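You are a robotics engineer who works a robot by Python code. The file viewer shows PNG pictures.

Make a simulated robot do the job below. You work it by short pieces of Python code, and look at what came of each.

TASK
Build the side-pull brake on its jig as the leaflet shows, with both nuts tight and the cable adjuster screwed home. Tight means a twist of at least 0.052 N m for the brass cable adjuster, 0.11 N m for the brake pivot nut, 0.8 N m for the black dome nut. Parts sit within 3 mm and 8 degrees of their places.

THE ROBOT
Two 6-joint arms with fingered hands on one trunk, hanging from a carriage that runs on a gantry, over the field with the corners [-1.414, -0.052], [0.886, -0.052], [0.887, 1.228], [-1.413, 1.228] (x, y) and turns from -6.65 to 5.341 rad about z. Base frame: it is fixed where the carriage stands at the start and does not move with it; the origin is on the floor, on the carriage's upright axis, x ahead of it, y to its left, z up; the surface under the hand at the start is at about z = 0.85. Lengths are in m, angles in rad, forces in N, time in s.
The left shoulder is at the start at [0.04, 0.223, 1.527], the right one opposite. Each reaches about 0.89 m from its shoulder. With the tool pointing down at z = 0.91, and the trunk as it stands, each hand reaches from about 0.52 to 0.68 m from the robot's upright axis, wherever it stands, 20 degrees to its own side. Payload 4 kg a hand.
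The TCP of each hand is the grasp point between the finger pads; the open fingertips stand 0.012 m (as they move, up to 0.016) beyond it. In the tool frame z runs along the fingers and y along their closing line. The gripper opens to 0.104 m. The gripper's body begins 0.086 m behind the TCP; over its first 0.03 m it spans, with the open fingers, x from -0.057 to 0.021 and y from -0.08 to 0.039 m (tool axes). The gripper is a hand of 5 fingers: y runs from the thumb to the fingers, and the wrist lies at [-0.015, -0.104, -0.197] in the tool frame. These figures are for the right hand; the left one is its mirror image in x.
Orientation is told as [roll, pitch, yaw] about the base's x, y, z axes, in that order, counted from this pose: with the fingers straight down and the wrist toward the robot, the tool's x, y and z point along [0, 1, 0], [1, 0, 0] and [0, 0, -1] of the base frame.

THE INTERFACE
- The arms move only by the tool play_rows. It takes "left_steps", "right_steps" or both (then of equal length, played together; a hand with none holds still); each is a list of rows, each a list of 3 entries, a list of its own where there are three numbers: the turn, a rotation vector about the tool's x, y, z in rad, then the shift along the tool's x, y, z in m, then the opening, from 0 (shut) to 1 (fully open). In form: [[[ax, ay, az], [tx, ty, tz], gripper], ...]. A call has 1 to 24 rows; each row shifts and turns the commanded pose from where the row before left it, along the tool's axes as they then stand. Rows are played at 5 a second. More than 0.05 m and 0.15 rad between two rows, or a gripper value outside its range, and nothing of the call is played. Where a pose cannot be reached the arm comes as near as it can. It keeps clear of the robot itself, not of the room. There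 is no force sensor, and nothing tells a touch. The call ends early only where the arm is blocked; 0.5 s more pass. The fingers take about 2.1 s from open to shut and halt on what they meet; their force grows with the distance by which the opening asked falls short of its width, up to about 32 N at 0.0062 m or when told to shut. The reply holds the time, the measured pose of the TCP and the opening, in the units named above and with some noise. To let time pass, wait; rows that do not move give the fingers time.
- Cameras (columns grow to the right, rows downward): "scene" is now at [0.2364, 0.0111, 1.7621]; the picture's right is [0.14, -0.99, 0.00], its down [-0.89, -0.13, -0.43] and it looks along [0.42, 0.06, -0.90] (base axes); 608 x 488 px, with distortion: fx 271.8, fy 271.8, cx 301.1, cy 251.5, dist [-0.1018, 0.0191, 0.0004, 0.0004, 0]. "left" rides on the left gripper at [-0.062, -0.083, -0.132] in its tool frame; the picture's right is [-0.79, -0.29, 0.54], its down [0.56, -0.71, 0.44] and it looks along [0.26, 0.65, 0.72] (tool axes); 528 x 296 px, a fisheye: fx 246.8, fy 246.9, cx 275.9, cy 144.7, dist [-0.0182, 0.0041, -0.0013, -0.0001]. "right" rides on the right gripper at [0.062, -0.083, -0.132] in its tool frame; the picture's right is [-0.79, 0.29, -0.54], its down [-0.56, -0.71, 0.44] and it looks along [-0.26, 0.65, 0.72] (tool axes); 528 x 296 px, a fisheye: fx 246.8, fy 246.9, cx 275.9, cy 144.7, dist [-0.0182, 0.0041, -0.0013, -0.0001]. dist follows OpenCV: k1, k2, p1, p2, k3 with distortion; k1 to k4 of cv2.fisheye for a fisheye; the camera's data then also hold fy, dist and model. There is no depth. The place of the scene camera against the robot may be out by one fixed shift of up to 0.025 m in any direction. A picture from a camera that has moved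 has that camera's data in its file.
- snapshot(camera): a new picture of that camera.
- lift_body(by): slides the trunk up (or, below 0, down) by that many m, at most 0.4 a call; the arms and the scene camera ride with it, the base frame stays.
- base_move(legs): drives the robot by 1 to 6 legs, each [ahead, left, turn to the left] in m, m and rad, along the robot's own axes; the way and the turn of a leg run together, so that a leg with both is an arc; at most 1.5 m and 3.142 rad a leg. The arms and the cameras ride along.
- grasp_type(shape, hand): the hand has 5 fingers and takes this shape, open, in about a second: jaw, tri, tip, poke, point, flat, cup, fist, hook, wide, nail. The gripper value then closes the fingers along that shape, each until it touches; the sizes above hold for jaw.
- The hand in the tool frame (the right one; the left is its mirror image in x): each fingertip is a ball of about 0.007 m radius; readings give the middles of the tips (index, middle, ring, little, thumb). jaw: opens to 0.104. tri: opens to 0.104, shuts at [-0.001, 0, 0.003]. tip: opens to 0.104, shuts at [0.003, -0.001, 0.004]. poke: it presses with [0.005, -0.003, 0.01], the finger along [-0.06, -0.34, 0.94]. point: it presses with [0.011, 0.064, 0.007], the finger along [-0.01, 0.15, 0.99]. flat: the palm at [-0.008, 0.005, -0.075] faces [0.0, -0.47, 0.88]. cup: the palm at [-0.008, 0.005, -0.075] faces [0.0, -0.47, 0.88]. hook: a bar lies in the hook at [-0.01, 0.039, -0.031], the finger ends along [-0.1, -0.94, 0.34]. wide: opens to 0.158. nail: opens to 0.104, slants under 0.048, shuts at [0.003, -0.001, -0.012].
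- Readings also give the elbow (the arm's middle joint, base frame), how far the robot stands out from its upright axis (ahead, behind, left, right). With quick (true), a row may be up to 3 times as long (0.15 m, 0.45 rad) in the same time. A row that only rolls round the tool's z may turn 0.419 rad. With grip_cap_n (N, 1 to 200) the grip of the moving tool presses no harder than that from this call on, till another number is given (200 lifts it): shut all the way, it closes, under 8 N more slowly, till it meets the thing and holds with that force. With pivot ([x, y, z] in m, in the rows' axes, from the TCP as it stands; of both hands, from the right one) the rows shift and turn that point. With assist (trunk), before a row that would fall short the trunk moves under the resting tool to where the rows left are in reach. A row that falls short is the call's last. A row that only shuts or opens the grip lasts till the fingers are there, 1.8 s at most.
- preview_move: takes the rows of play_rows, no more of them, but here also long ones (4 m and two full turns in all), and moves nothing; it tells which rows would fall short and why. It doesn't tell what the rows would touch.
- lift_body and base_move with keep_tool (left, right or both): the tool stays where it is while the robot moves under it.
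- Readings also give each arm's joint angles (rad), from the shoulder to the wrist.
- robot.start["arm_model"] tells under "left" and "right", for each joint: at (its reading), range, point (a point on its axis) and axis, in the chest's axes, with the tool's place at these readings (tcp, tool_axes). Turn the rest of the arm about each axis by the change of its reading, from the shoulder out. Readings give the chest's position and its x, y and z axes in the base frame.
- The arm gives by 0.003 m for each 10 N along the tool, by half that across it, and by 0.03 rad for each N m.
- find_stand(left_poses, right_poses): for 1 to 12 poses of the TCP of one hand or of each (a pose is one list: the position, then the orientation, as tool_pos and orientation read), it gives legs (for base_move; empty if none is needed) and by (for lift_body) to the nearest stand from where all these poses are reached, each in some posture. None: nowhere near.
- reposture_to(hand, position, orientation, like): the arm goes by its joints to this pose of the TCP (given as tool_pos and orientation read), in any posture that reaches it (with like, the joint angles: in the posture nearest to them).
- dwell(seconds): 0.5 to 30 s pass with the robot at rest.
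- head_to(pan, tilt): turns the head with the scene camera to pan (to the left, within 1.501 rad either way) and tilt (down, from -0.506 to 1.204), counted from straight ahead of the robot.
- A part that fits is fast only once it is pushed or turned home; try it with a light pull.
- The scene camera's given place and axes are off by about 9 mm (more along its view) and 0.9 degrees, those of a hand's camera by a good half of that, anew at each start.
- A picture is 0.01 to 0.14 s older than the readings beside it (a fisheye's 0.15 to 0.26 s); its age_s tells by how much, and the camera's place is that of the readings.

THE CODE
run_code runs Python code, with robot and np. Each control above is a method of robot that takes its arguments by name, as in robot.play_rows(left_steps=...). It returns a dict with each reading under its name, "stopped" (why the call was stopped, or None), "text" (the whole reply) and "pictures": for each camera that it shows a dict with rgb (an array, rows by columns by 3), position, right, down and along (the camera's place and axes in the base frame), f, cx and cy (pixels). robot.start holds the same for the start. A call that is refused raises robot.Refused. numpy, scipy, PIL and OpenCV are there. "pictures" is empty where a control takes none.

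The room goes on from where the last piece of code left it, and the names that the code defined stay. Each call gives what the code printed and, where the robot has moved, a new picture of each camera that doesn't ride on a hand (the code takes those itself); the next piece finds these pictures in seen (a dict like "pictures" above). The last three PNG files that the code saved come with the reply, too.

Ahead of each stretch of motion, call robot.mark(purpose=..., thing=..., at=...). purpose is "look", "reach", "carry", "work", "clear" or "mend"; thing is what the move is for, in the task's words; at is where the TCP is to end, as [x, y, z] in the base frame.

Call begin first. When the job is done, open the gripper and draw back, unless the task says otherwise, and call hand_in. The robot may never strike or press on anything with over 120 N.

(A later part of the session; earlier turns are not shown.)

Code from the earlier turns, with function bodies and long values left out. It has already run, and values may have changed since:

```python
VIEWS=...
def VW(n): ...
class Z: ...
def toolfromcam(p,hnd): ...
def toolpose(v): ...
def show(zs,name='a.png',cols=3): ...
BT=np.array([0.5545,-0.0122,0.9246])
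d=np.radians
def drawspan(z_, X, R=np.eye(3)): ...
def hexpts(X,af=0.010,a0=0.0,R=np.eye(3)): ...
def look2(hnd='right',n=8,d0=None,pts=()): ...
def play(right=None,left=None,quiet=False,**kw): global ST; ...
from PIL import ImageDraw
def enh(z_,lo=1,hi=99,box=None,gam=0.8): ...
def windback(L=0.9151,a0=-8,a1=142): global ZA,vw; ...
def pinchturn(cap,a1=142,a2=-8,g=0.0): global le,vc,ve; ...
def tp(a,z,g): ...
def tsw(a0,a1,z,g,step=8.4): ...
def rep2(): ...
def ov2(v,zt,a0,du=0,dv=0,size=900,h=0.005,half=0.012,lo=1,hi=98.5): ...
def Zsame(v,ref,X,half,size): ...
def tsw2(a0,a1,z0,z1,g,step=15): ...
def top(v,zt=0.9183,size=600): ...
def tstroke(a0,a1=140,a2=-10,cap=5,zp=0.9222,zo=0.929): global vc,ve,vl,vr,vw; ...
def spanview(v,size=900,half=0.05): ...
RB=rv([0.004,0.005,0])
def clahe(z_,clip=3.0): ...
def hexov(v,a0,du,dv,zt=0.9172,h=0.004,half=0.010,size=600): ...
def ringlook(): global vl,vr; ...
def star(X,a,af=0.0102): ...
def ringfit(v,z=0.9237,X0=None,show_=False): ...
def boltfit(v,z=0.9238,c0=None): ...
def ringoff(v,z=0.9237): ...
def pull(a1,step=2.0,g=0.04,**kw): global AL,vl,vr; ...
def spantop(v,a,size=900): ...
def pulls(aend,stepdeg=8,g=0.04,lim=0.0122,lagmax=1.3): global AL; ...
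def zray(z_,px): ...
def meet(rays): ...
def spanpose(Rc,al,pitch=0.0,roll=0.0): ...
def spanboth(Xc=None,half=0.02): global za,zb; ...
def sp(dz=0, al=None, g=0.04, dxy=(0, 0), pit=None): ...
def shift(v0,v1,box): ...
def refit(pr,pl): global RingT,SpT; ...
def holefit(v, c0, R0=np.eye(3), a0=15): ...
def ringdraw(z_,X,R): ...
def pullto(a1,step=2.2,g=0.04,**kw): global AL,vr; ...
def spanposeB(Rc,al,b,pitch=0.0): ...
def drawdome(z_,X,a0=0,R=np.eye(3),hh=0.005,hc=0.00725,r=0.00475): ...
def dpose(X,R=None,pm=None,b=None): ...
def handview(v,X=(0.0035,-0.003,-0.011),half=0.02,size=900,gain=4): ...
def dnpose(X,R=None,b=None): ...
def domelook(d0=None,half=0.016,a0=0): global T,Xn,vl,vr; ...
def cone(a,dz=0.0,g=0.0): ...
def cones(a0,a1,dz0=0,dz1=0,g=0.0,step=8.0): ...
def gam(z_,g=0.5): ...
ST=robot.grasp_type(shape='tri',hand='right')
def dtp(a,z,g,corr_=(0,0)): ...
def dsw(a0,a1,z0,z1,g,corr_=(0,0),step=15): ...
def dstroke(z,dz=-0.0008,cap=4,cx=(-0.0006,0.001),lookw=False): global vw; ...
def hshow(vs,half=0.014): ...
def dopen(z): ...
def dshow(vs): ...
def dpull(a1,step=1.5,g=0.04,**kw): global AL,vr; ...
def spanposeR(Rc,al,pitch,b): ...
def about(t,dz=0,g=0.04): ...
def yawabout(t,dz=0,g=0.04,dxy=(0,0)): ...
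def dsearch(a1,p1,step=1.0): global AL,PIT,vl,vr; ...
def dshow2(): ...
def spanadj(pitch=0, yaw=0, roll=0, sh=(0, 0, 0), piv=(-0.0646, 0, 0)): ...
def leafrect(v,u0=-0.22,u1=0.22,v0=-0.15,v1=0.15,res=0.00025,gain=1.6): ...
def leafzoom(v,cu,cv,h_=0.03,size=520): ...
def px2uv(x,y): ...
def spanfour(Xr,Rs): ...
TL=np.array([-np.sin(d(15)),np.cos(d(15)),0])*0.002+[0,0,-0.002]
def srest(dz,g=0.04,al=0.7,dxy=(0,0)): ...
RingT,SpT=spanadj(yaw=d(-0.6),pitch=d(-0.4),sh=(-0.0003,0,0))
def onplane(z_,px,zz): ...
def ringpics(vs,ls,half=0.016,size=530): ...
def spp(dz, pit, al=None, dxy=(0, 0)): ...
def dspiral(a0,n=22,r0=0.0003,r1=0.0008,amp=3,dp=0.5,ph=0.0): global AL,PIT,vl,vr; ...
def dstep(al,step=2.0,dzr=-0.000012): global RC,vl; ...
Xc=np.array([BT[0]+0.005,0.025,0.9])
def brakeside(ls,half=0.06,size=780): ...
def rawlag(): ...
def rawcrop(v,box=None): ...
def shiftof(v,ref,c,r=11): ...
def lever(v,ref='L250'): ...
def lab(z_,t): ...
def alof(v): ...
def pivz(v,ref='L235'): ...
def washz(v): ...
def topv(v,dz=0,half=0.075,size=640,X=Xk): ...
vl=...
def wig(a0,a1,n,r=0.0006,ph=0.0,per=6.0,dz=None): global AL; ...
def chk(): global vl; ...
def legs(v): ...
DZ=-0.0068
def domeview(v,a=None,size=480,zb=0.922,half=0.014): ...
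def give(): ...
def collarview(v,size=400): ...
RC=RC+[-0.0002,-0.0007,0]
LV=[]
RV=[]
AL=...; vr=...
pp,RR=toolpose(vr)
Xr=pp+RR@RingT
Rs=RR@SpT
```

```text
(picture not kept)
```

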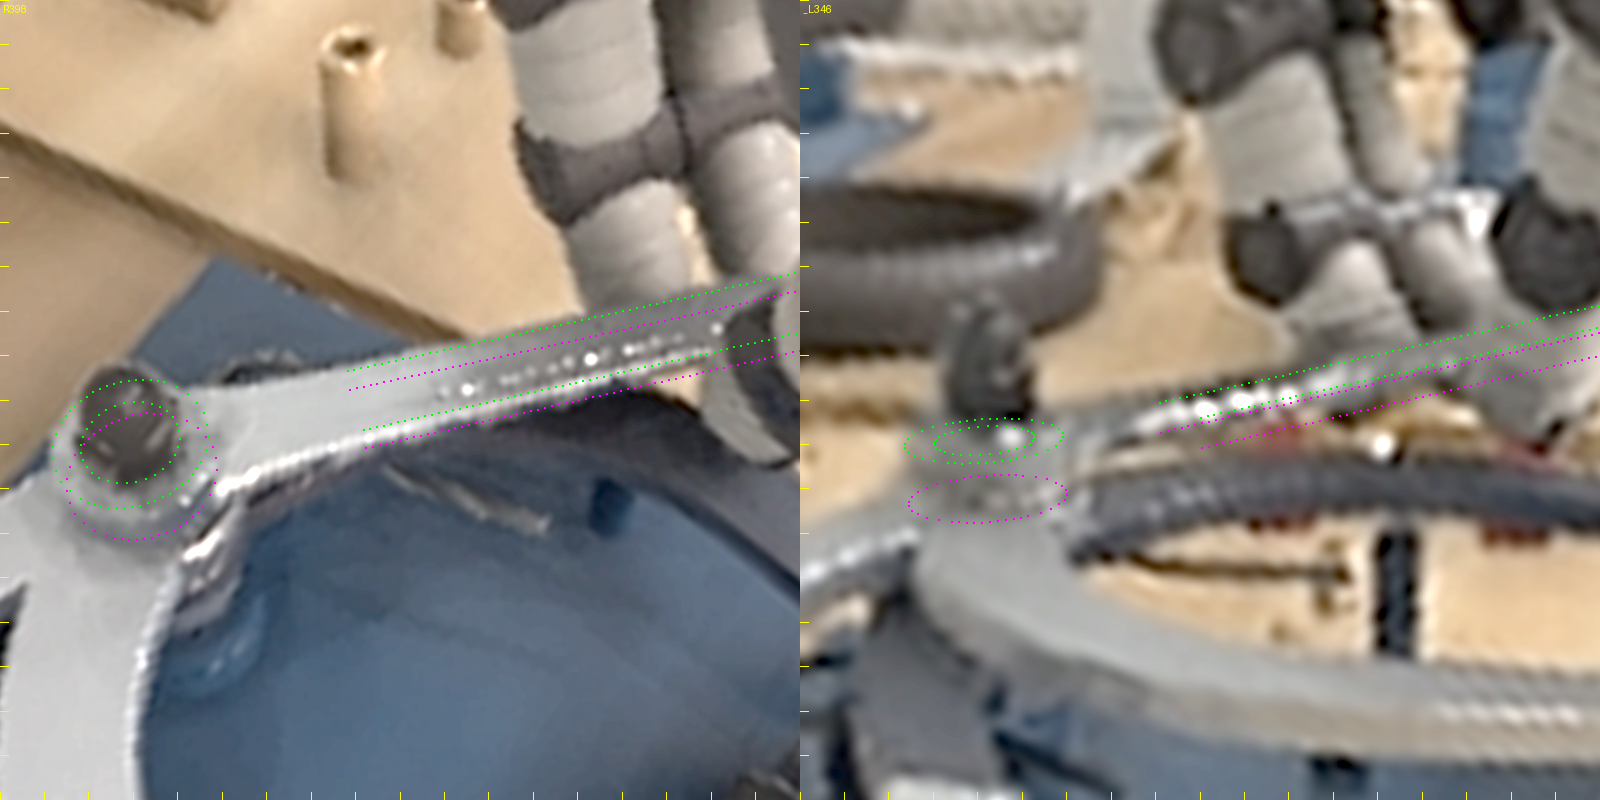

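```python
for i in list(range(183,221)):
    v='R%d'%i
    if v not in VIEWS:continue
    p=VIEWS[v][1];pp,RR=toolpose(v);a,b=toolfromcam(p,'right')
    al=np.degrees(np.arctan2(*(RB.T@p['cmd'][1]@SpT)[[1,0],0]))
    e=(pp-p['cmd'][0])*1000;m=(a-p['cmd'][0])*1000;T_=np.array(p['tips'])
    print(v,round(al),'z',round(p['cmd'][0][2],4),'vis',e.round(1),'read',m.round(1),'tips y',(T_[[0,1,4],1]*1000).round(1),'z',(T_[[0,1,4],2]*1000).round(1))
Xk=np.array([BT[0]+0.002,BT[1]+0.012,0.895])
show([gam(Z(v,Xk+[0,0,dz],0.05,'top',640),0.7) for v,dz in (('R335',0),('R367',0.0025),('R390',0.0025),('R392',0.0025),('R394',0.0025),('R398',0.0025))],cols=3)
```

```text
R183 -8 z 0.8923 vis [ 2.6 -0.4 -0.2] read [ 5.  -0.5  0.3] tips y [ 10.5  10.6 -10.3] z [3.7 3.7 1.9]
R184 53 z 0.9397 vis [ 3.8  0.2 -1.2] read [ 3.9  1.5 -1. ] tips y [ 10.5  10.6 -10.3] z [3.7 3.7 1.9]
R185 68 z 0.9292 vis [ 3.6  0.5 -1.4] read [ 3.7 -1.  -0.8] tips y [ 10.5  10.6 -10.3] z [3.7 3.7 1.9]
R186 67 z 0.9232 vis [ 3.   0.2 -1.1] read [ 2.2 -1.6 -0.1] tips y [ 10.5  10.6 -10.3] z [3.7 3.7 1.9]
R187 67 z 0.9232 vis [ 3.3  1.2 -1. ] read [3.7 1.  0.9] tips y [ 10.5  10.6 -10.3] z [3.7 3.7 1.9]
R188 59 z 0.9242 vis [ 3.1  0.2 -1.5] read [4.2 0.  0. ] tips y [ 10.5  10.6 -10.3] z [3.7 3.7 1.9]
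R189 62 z 0.9239 vis [ 3.1  0.5 -1.3] read [ 2.3 -0.4  0.2] tips y [ 10.9  10.6 -10.3] z [3.3 3.7 1.9]
R190 35 z 0.9253 vis [ 3.7  1.  -3. ] read [ 2.8  0.  -1.5] tips y [ 10.9  10.6 -10.3] z [3.3 3.7 1.9]
R191 35 z 0.9253 vis [ 4.3  0.3 -2.3] read [ 2.8  0.  -1.5] tips y [ 10.9  10.6 -10.3] z [3.3 3.7 1.9]
R192 32 z 0.9248 vis [ 4.2  0.3 -1.1] read [ 4.   1.2 -0.4] tips y [ 10.9  10.6 -10.3] z [3.3 3.7 1.9]
R193 21 z 0.924 vis [ 4.5 -0.3 -1.6] read [ 4.1  0.4 -0.6] tips y [ 10.9  10.6 -10.3] z [3.3 3.7 1.9]
R194 -28 z 0.924 vis [ 1.7 -2.  -2.7] read [ 3.4 -0.3 -0.8] tips y [10.9 10.6 -9.5] z [3.3 3.7 3. ]
R195 -28 z 0.924 vis [ 1.6 -2.2 -2.9] read [ 3.4 -0.3 -0.8] tips y [10.9 10.6 -9.5] z [3.3 3.7 3. ]
R196 -14 z 0.9395 vis [ 3.9 -2.  -2.6] read [ 2.9 -1.6 -1. ] tips y [ 10.9   8.4 -11. ] z [3.3 3.6 1.8]
R197 98 z 0.9368 vis [ 2.6  0.9 -2.8] read [ 2.7  0.1 -1.3] tips y [ 10.9   8.4 -11. ] z [3.3 3.6 2.4]
R198 96 z 0.9275 vis [ 3.1  1.6 -1.2] read [ 3.2  1.3 -0.2] tips y [ 10.9   8.4 -11. ] z [3.3 3.6 2.4]
R199 91 z 0.923 vis [ 3.6  1.3 -1.9] read [ 3.3 -0.3 -0.9] tips y [ 10.9   8.4 -11. ] z [3.3 3.6 2.4]
R200 59 z 0.9212 vis [ 3.3 -0.1 -1. ] read [ 3.5 -0.7  0.4] tips y [ 10.9   8.  -11. ] z [3.3 3.1 2.4]
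R201 23 z 0.9246 vis [ 4.5 -1.2 -1.2] read [ 4.3 -0.8 -0.3] tips y [10.9  9.  -9.7] z [3.3 2.6 2. ]
R202 -29 z 0.9255 vis [ 1.8 -2.9 -1.1] read [ 3.6 -2.3  0.6] tips y [11.7 10.1 -9.8] z [4.2 4.2 3.9]
R203 -29 z 0.9255 vis [ 1.8 -3.  -1.2] read [ 3.6 -2.3  0.6] tips y [11.7 10.1 -9.8] z [4.2 4.2 3.9]
R204 -26 z 0.9255 vis [ 2.7 -2.  -2. ] read [ 3.7 -0.8 -0.8] tips y [  9.8   9.3 -10.5] z [4.  4.  2.1]
R205 97 z 0.9367 vis [ 3.3  2.6 -1.2] read [3.4 1.8 0. ] tips y [  9.8   9.8 -11. ] z [4.  4.  3.6]
R206 96 z 0.9274 vis [ 2.3  1.3 -1.9] read [ 3.   0.6 -0.9] tips y [  9.8   9.8 -11. ] z [4.  4.  3.6]
R207 96 z 0.9274 vis [ 2.4  1.9 -1.6] read [2.2 0.7 0.1] tips y [  9.8   9.8 -11. ] z [4.  4.  3.6]
R208 90 z 0.9248 vis [ 3.1  2.2 -2.4] read [ 3.5  0.9 -0.4] tips y [  9.6   8.6 -10.8] z [4.2 4.4 3.5]
R209 90 z 0.9248 vis [ 3.2  2.3 -2.4] read [ 3.5  0.9 -0.4] tips y [  9.6   8.6 -10.8] z [4.2 4.4 3.5]
R210 102 z 0.9279 vis [ 2.9  1.6 -2.3] read [ 4.4  0.  -1.6] tips y [  9.6   8.6 -10.8] z [4.2 4.4 3.5]
R211 102 z 0.9279 vis [ 2.8  1.5 -2. ] read [ 4.4  0.  -1.6] tips y [  9.6   8.6 -10.8] z [4.2 4.4 3.5]
R212 102 z 0.9279 vis [ 2.2  2.1 -1.4] read [ 3.3 -0.4 -0.3] tips y [  9.6  10.1 -10.3] z [4.2 3.5 3.1]
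R213 102 z 0.9234 vis [ 2.5  2.2 -1.8] read [ 2.7  1.2 -0.4] tips y [  9.6  10.1 -10.3] z [4.2 3.5 3.1]
R214 93 z 0.9234 vis [ 2.8  1.2 -2.2] read [ 3.1  1.1 -0.2] tips y [  9.6  10.1 -10.3] z [4.2 3.5 3.1]
R215 89 z 0.9234 vis [ 4.2  2.5 -2.6] read [ 4.8  0.8 -1.2] tips y [  9.6  10.1 -10.3] z [4.2 3.5 3.1]
R216 85 z 0.9234 vis [ 5.2  2.3 -2.3] read [ 5.4  0.6 -0.3] tips y [11.4 11.3 -9.8] z [2.8 4.2 2.2]
R217 85 z 0.9234 vis [ 5.   2.1 -2.4] read [ 5.4  0.6 -0.3] tips y [11.4 11.3 -9.8] z [2.8 4.2 2.2]
R218 90 z 0.9414 vis [ 3.   1.1 -2.2] read [ 3.8 -0.5 -1. ] tips y [  9.3   9.4 -10.3] z [4.4 4.3 2.7]
R219 -4 z 0.8852 vis [ 4.4 -0.9  0.1] read [ 5.6  0.4 -0. ] tips y [  9.7   9.4 -10.1] z [2.8 4.3 2.4]
R220 -4 z 0.9002 vis [ 2.8 -2.1 -0.9] read [ 4.8 -0.2 -0.9] tips y [ 17.1  16.8 -17.5] z [4.5 4.  2.7]
at 961 s; pictures: a.png
```

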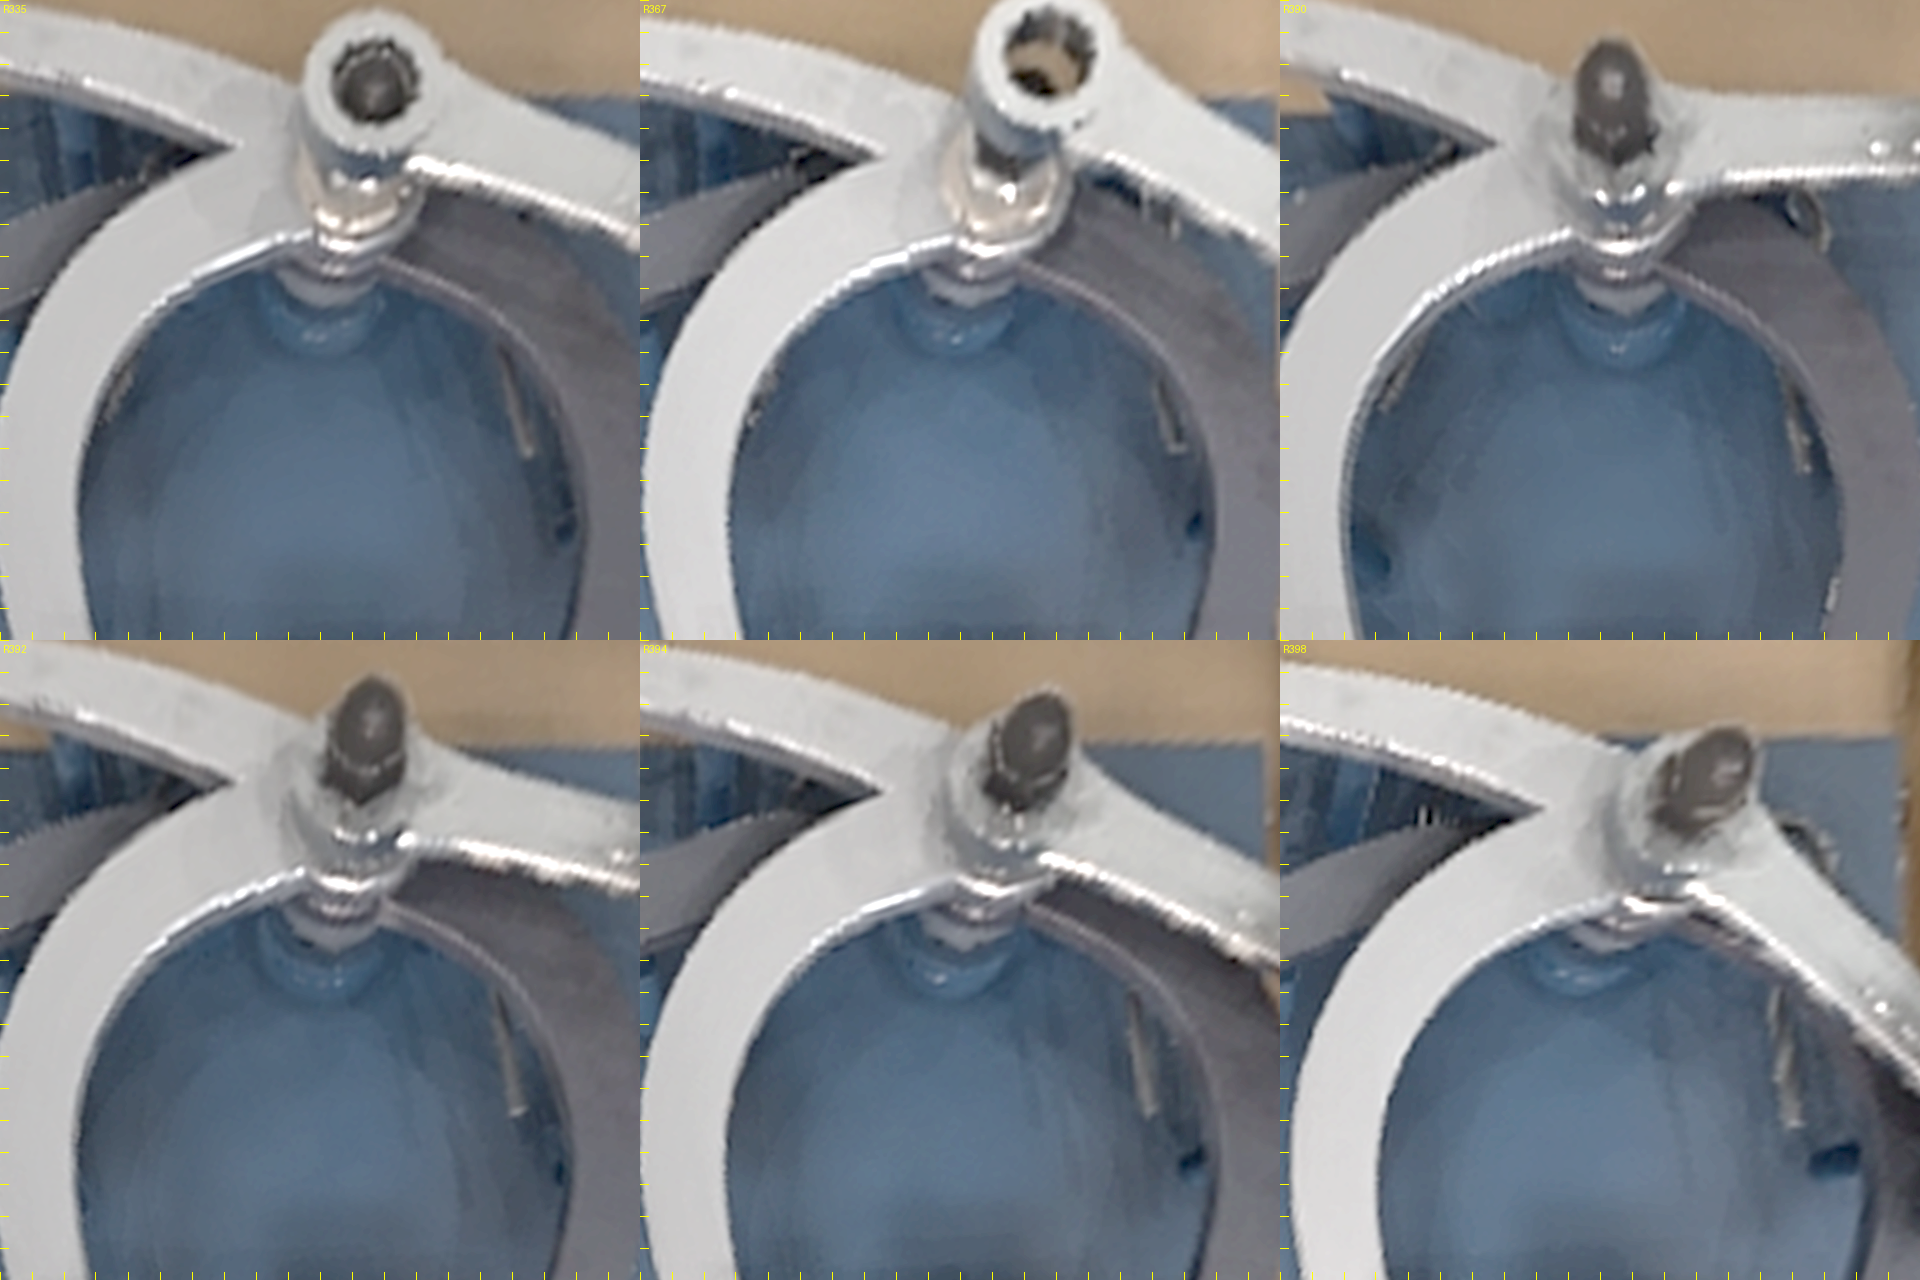

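```python
zs=[]
XPm=np.array([BT[0]-0.0205,BT[1]-0.0065,0.897]);XPp=np.array([BT[0]+0.0205,BT[1]-0.0065,0.897])
for v,X_ in (('L3',XPp),('L3',XPm),('L24',XPp),('L26',XPp),('R8',XPp),('R8',XPm),('R35',XPp),('R34',XPm),('R378',XPm),('R386',XPm),('R388',XPm),('R390',XPm)):
    z_=enh(Z(v,X_,0.015,'side',480),0.5,99.5,gam=0.7);z_.d=ImageDraw.Draw(z_.im);z_.circ(X_,0.0058,(255,0,0));z_.circ(X_+[0,0,-0.017],0.0058,(0,255,0));zs.append(z_)
show(zs,cols=4)
```

```text
at 961 s; pictures: a.png
```

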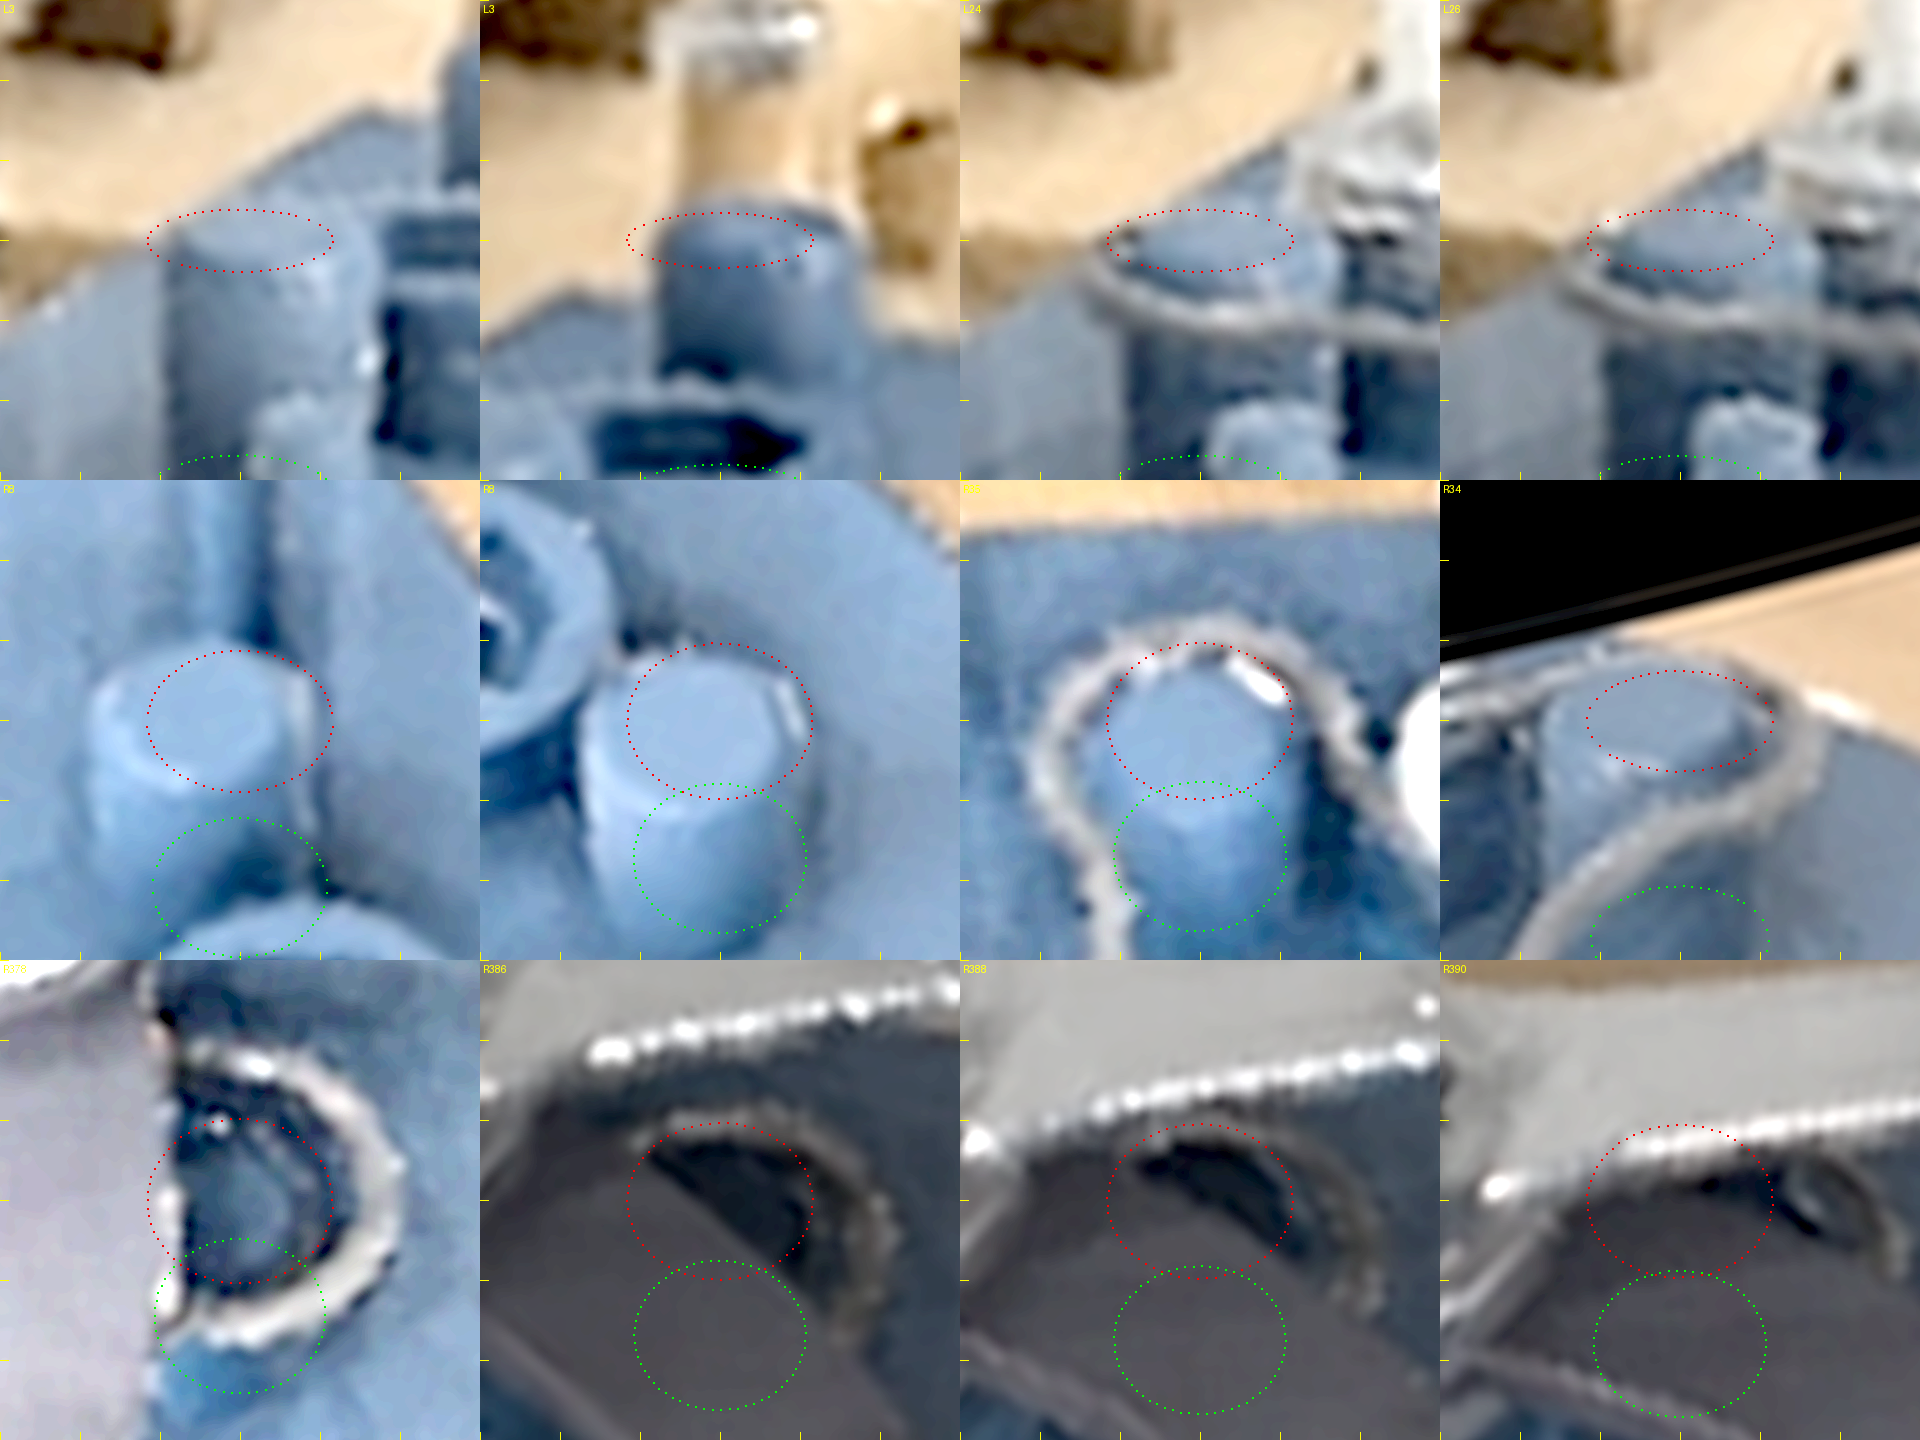

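```python
def springang(v):
    # rectified strip with the near leg, for the eye
    z_=enh(Zsame(v,'L140',np.array([BT[0]+0.03,BT[1]+0.018,0.896]),0.02,400),1,97);return z_
LV=[vl];RV=[vr]
poses=[sp(DZ,a,pit=d(p_)) for a,p_ in ((-43,2.2),(-40.5,1.4),(-38.5,0.6),(-38,0))]+[sp(z_,a,pit=0) for z_,a in ((-0.006,-38),(-0.0052,-37.5),(-0.0045,-38),(-0.0045,-38),(-0.0045,-38))]
play(right=poses,quiet=True);AL=-38;PIT=0;DZ=-0.0045;chk();vr=look2(n=10);RV.append(vr)
show([gam(Zsame(v,'L140',Xc,0.06,640),0.7) for v in LV+['L235']]+[domeview(vr,None,640),domeview(vr,25,640),collarview(vr,640)]+[enh(Zsame(v,'L140',BT+[0,0,-0.002],0.016,640),0.5,99.5) for v in LV+['L309']],cols=3)
```

```text
-38 (-1.9, 1.3) [(0.1, 2.6, 0.92), (0.8, 0.4, 0.73)] [ 0.0112  0.0087 -0.0087]
R399 ['scr_bl', 'scr_fl', 'scr_fr'] delta [ 0.   0.7  1.5 -1.1 -0.9 -1.2] tool-cmd [ 3.1 -3.   2.1] [-5.8 -5.   3.6]
at 963 s; pictures: scene, a.png
```

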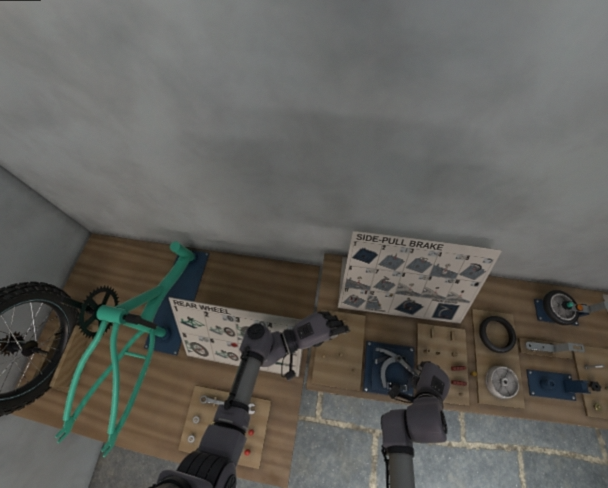

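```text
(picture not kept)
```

```python
LV=[vl]
poses=[sp(z_,a,dxy=(x,y)) for z_,a,x,y in ((-0.0045,-36.5,-0.0002,0),(-0.0042,-35,-0.0004,0.0003),(-0.004,-34,-0.0007,0),(-0.0038,-33,-0.0004,-0.0003),(-0.0035,-33,-0.0003,0),(-0.0035,-33,-0.0003,0),(-0.0035,-33,-0.0003,0))]
play(right=poses,quiet=True);AL=-33;DZ=-0.0035;RC=RC+[-0.0003,0,0];chk();vr=look2(n=10)
show([gam(Zsame(v,'L140',Xc,0.06,640),0.7) for v in LV+['L235']]+[domeview(vr,None,640),domeview(vr,30,640),collarview(vr,640)]+[enh(Zsame(v,'L140',BT+[0,0,-0.002],0.016,640),0.5,99.5) for v in LV+['L309']],cols=3)
```

```text
-33 (1.3, 1.1) [(-0.5, 2.4, 0.85), (1.2, 0.4, 0.68)] [ 0.0112  0.0087 -0.0087]
R400 ['scr_bl', 'scr_fl', 'scr_fr'] delta [-0.1  0.   1.2  0.4 -0.9 -0.6] tool-cmd [ 3.1 -2.2  2.4] [-5.3 -2.6  2.5]
at 964 s; pictures: scene, a.png
```

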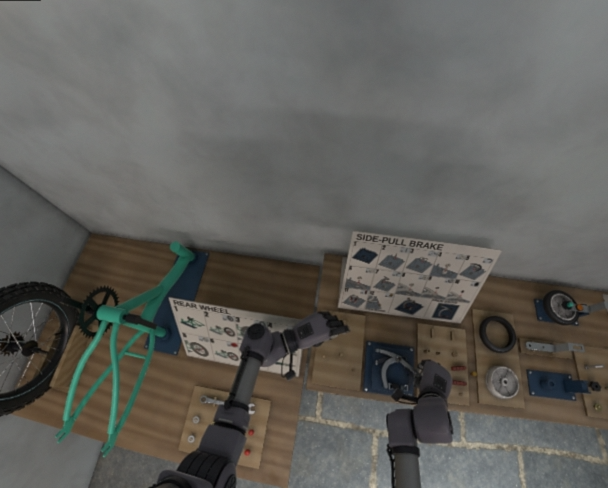

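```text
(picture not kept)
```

```python
pp,RR=toolpose(vr);Xr=pp+RR@RingT;Rs=RR@SpT;print(Xr,ST['right_fingertips'])
spanfour(Xr,Rs)
```

```text
[ 0.5538 -0.0133  0.9224] [[0.0056, 0.0112, 0.0039], [-0.011, 0.0087, 0.0028], [-0.0271, -0.0043, -0.0654], [-0.0431, -0.0073, -0.0703], [0.0001, -0.0087, 0.0024]]
at 964 s; pictures: a.png
```

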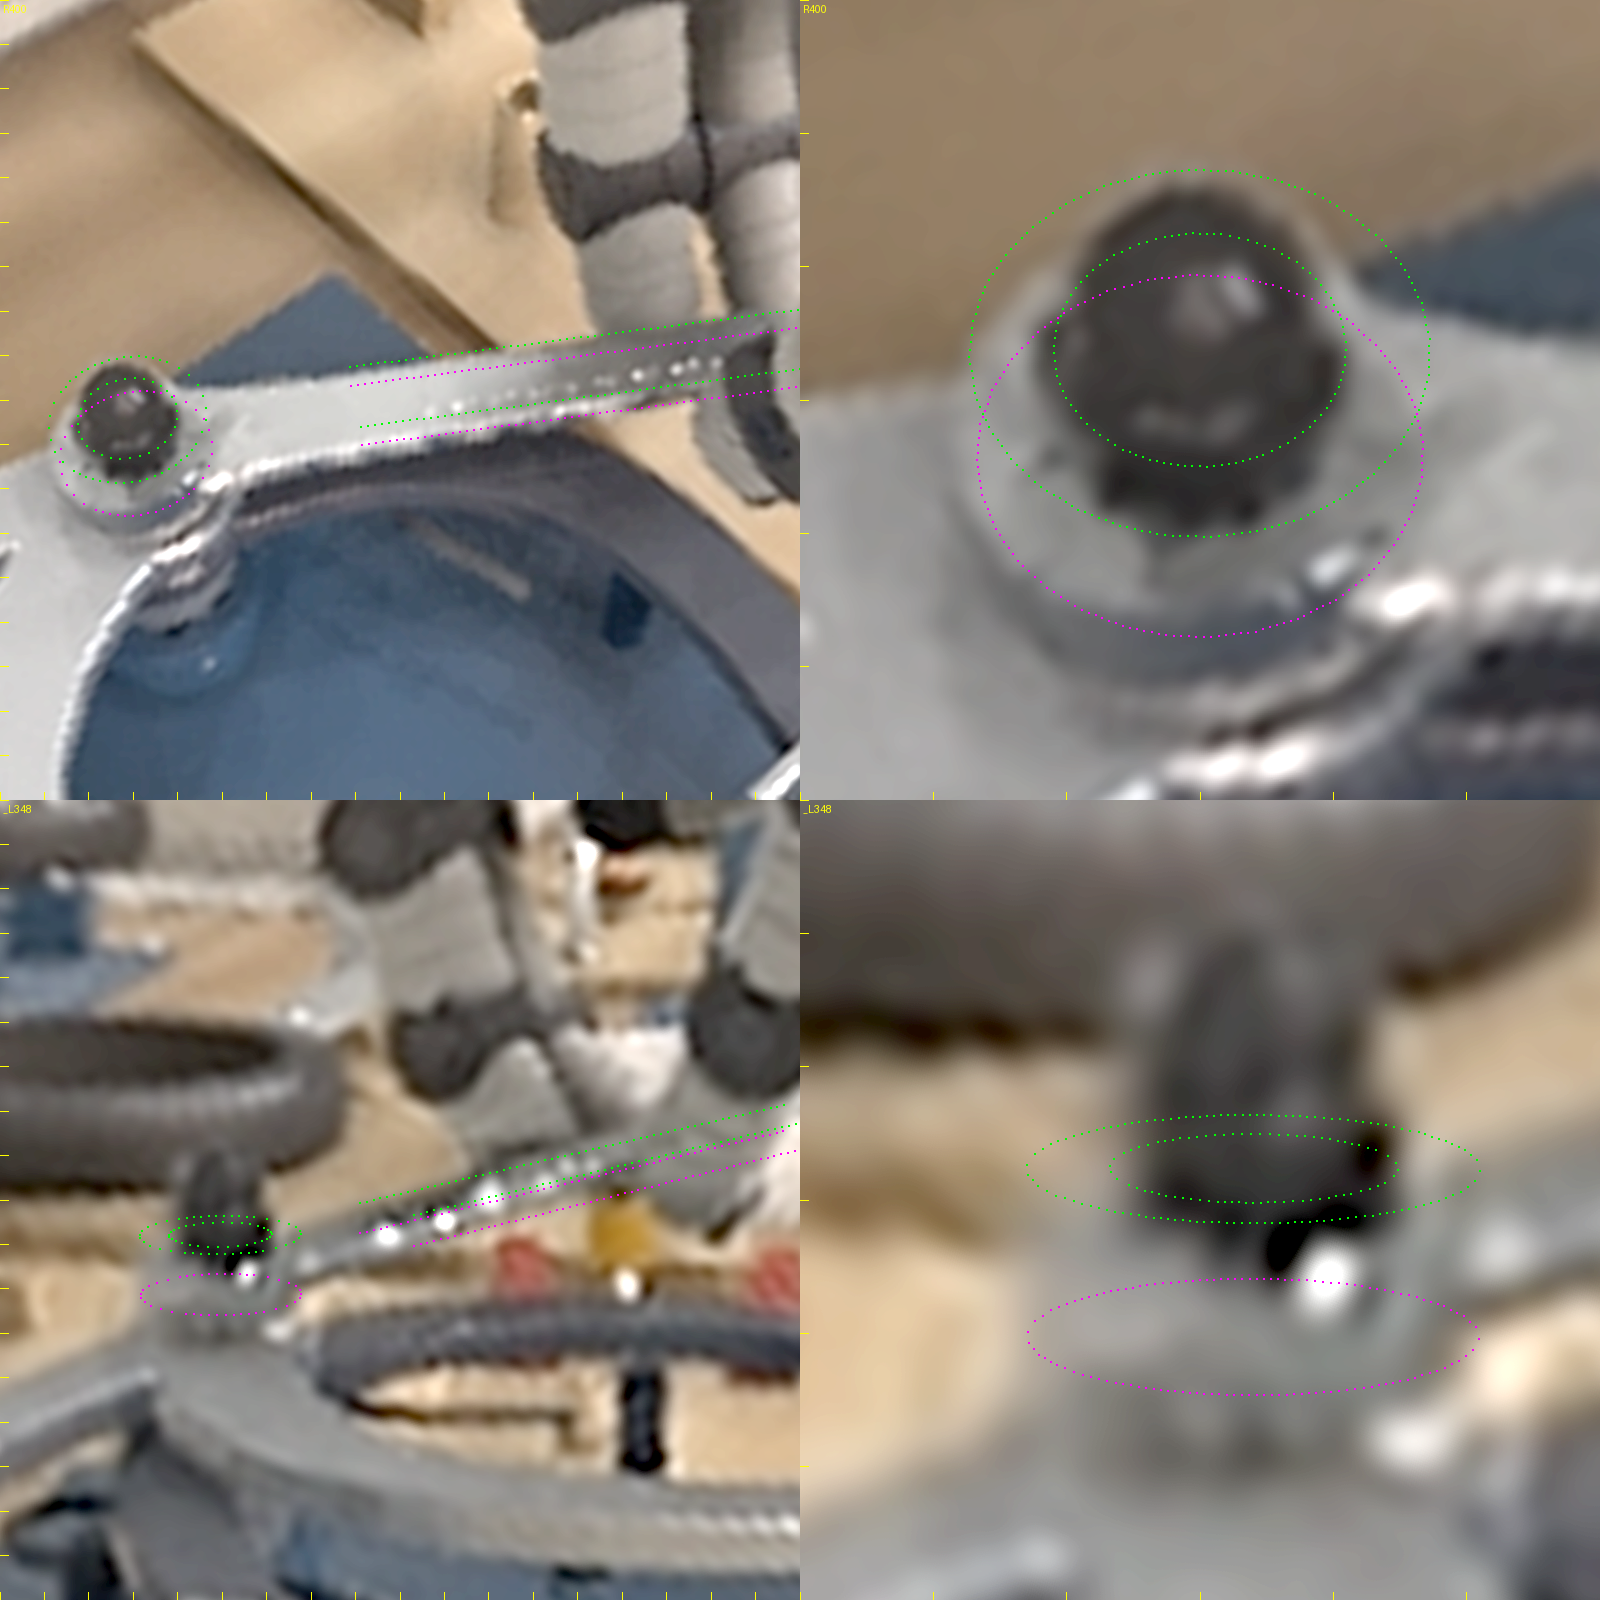

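```python
LV=[];RV=[]
for a in (-31,-29,-27):
    play(right=[sp(DZ,a)]*3,quiet=True);AL=a;h_=chk();vr=look2(n=10);RV.append(vr)
show([gam(Zsame(v,'L140',Xc,0.06,640),0.7) for v in LV]+[domeview(v,34,640) for v in RV]+[enh(Zsame(v,'L140',BT+[0,0,-0.002],0.016,640),0.5,99.5) for v in LV],cols=3)
```

```text
-31 (1.7, 1.0) [(-0.5, 2.4, 0.84), (0.8, 0.9, 0.72)] [ 0.0112  0.0087 -0.0093]
R401 ['scr_bl', 'scr_fl', 'scr_fr'] delta [-0.1  0.9  1.3 -1.6 -1.  -1.4] tool-cmd [ 3.6 -2.3  2.7] [-2.8  1.  -1.3]
-29 (2.4, 0.5) [(-0.1, 2.7, 0.86), (0.8, 0.5, 0.77)] [ 0.0112  0.0087 -0.0093]
R402 ['scr_bl', 'scr_fl', 'scr_fr'] delta [-0.2  0.5  0.8 -1.  -0.9 -0.5] tool-cmd [ 3.8 -2.3  2.6] [-4.5 -0.   1.6]
-27 (3.1, 0.5) [(0.0, 2.3, 0.82), (1.3, 0.8, 0.77)] [ 0.0112  0.0087 -0.0093]
R403 ['scr_bl', 'scr_fl'] delta [-0.6  0.9 -0.3 -1.9 -1.6 -0.9] tool-cmd [ 3.3 -1.8  3.1] [-4.6  1.1  1.9]
at 966 s; pictures: scene, a.png
```

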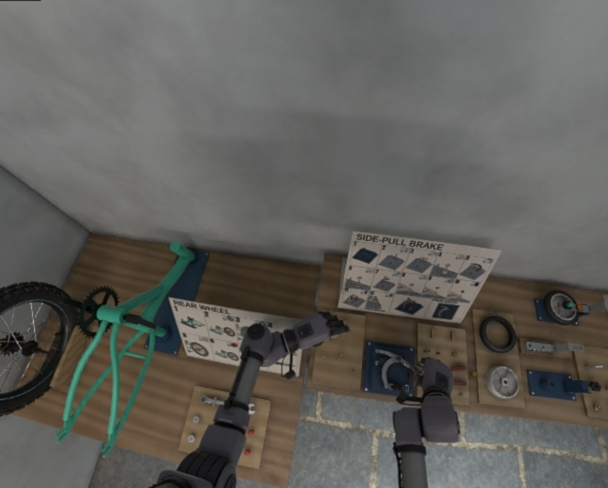

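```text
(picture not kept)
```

```python
LV=[vl];RV=[vr]
play(right=[sp(DZ,-28.5),sp(DZ,-30),sp(DZ+0.0004,-30),sp(DZ+0.0005,-29),sp(DZ+0.0005,-29),sp(DZ+0.0005,-29)],quiet=True);AL=-29;DZ+=0.0005;h_=chk();vr=look2(n=10);RV.append(vr)
show([gam(Zsame(v,'L140',Xc,0.06,640),0.7) for v in LV]+[domeview(v,34,640) for v in RV]+[enh(Zsame(v,'L140',BT+[0,0,-0.002],0.016,640),0.5,99.5) for v in LV],cols=2)
```

```text
-29 (3.6, 0.9) [(0.4, 1.9, 0.79), (1.4, 1.4, 0.7)] [ 0.0112  0.0087 -0.0093]
R404 ['scr_bl', 'scr_fl'] delta [-0.1  0.6 -0.2 -1.2 -0.3 -0.2] tool-cmd [ 3.1 -2.2  2.7] [-4.4  1.1  3.1]
at 968 s; pictures: scene, a.png
```

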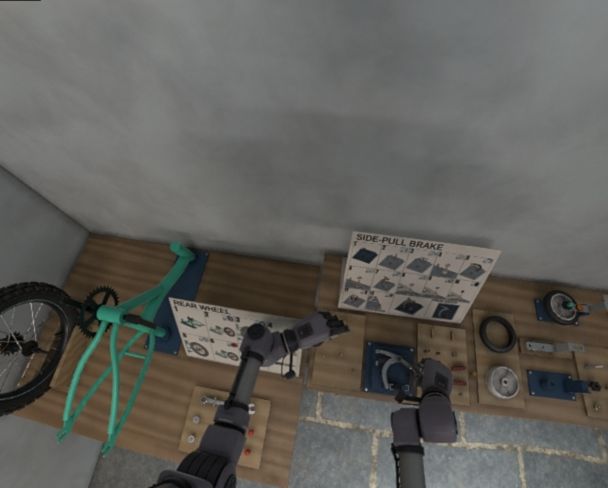

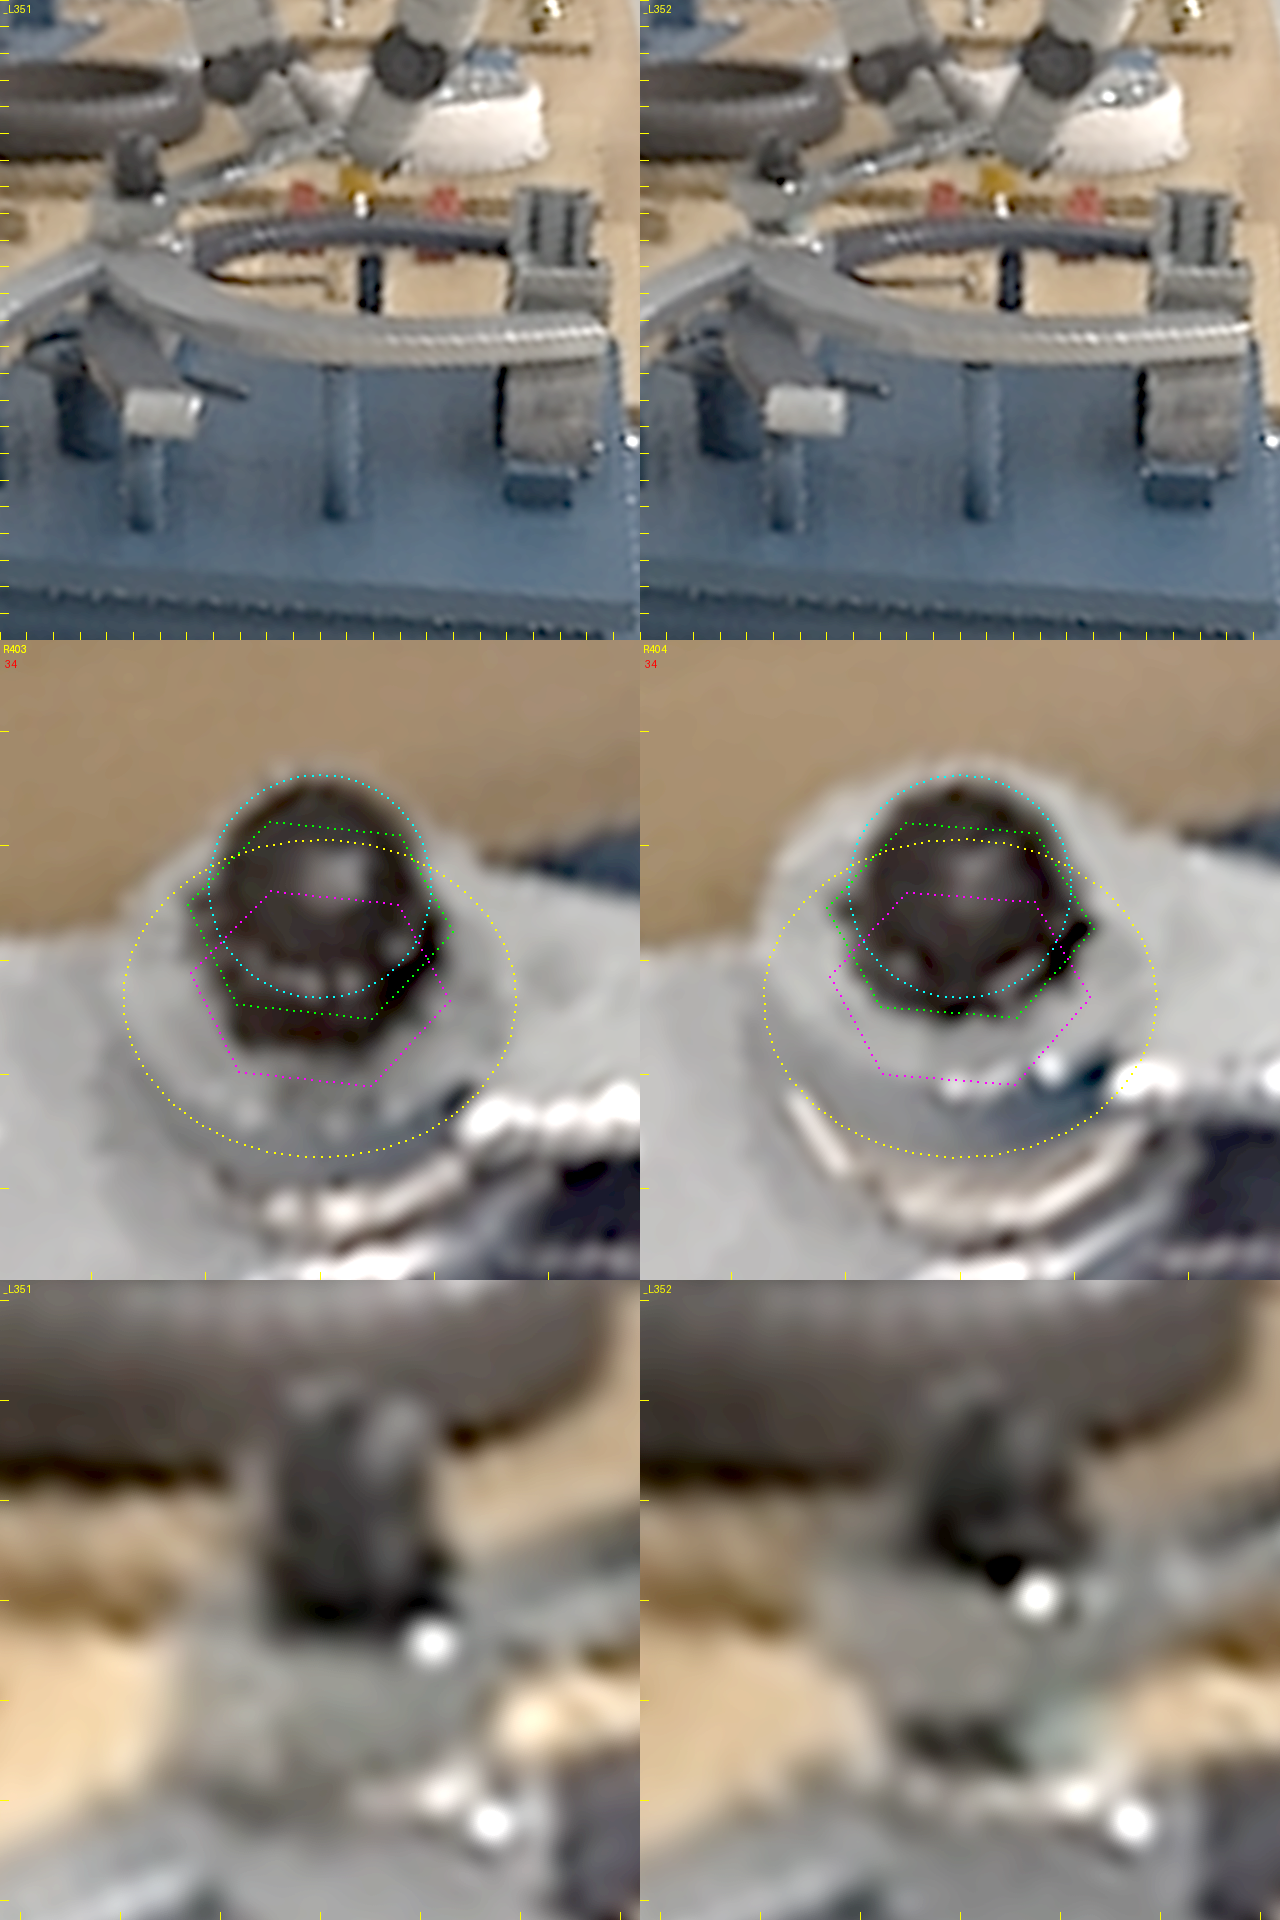

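```python
LV=[];RV=[]
for a,p_ in ((-19,0),(-14,0.7),(-9,1.4)):
    play(right=[sp(DZ,AL+(a-AL)*f,pit=d(p_)) for f in (0.33,0.67,1,1,1)],quiet=True);AL=a;PIT=d(p_);h_=chk();vr=look2(n=10);RV.append(vr);give()
show([gam(Zsame(v,'L140',Xc,0.06,480),0.7) for v in LV]+[domeview(v,None,480) for v in RV]+[collarview(v,480) for v in RV]+[enh(Zsame(v,'L140',BT+[0,0,-0.002],0.016,480),0.5,99.5) for v in LV],cols=3)
```

```text
-19 (3.2, 1.8) [(-0.6, 2.0, 0.76), (0.9, 2.4, 0.61)] [ 0.0112  0.0087 -0.0103]
R405 ['scr_bl', 'scr_fl'] delta [ 0.1  0.5 -0.5 -0.8 -0.7 -1. ] tool-cmd [ 4.  -1.5  3. ] [-1.6 -4.6 -0.7]
    give t -0.14 r 0.29 z 3.5
-14 (2.3, 5.3) [(0.4, 3.6, 0.58), (-1.3, 2.8, 0.41)] [ 0.0112  0.0074 -0.0085]
R406 ['scr_bl', 'scr_fl'] delta [ 0.1  0.1 -0.6 -0.1 -0.6 -0.7] tool-cmd [ 3.8 -0.9  2.5] [-6.6 -1.4 -3.6]
    give t -0.32 r -0.58 z 2.9
-9 (2.5, 5.6) [(0.2, 4.4, 0.61), (-0.1, -2.5, 0.38)] [ 0.0112  0.0074 -0.0085]
R407 ['scr_bl', 'scr_fl'] delta [ 0.3  0.7 -1.4 -1.3 -0.5 -0.6] tool-cmd [ 4.1 -1.4  2.9] [-4.5 -0.6  1.3]
    give t 0.20 r 0.28 z 3.2
at 971 s; pictures: scene, a.png
```

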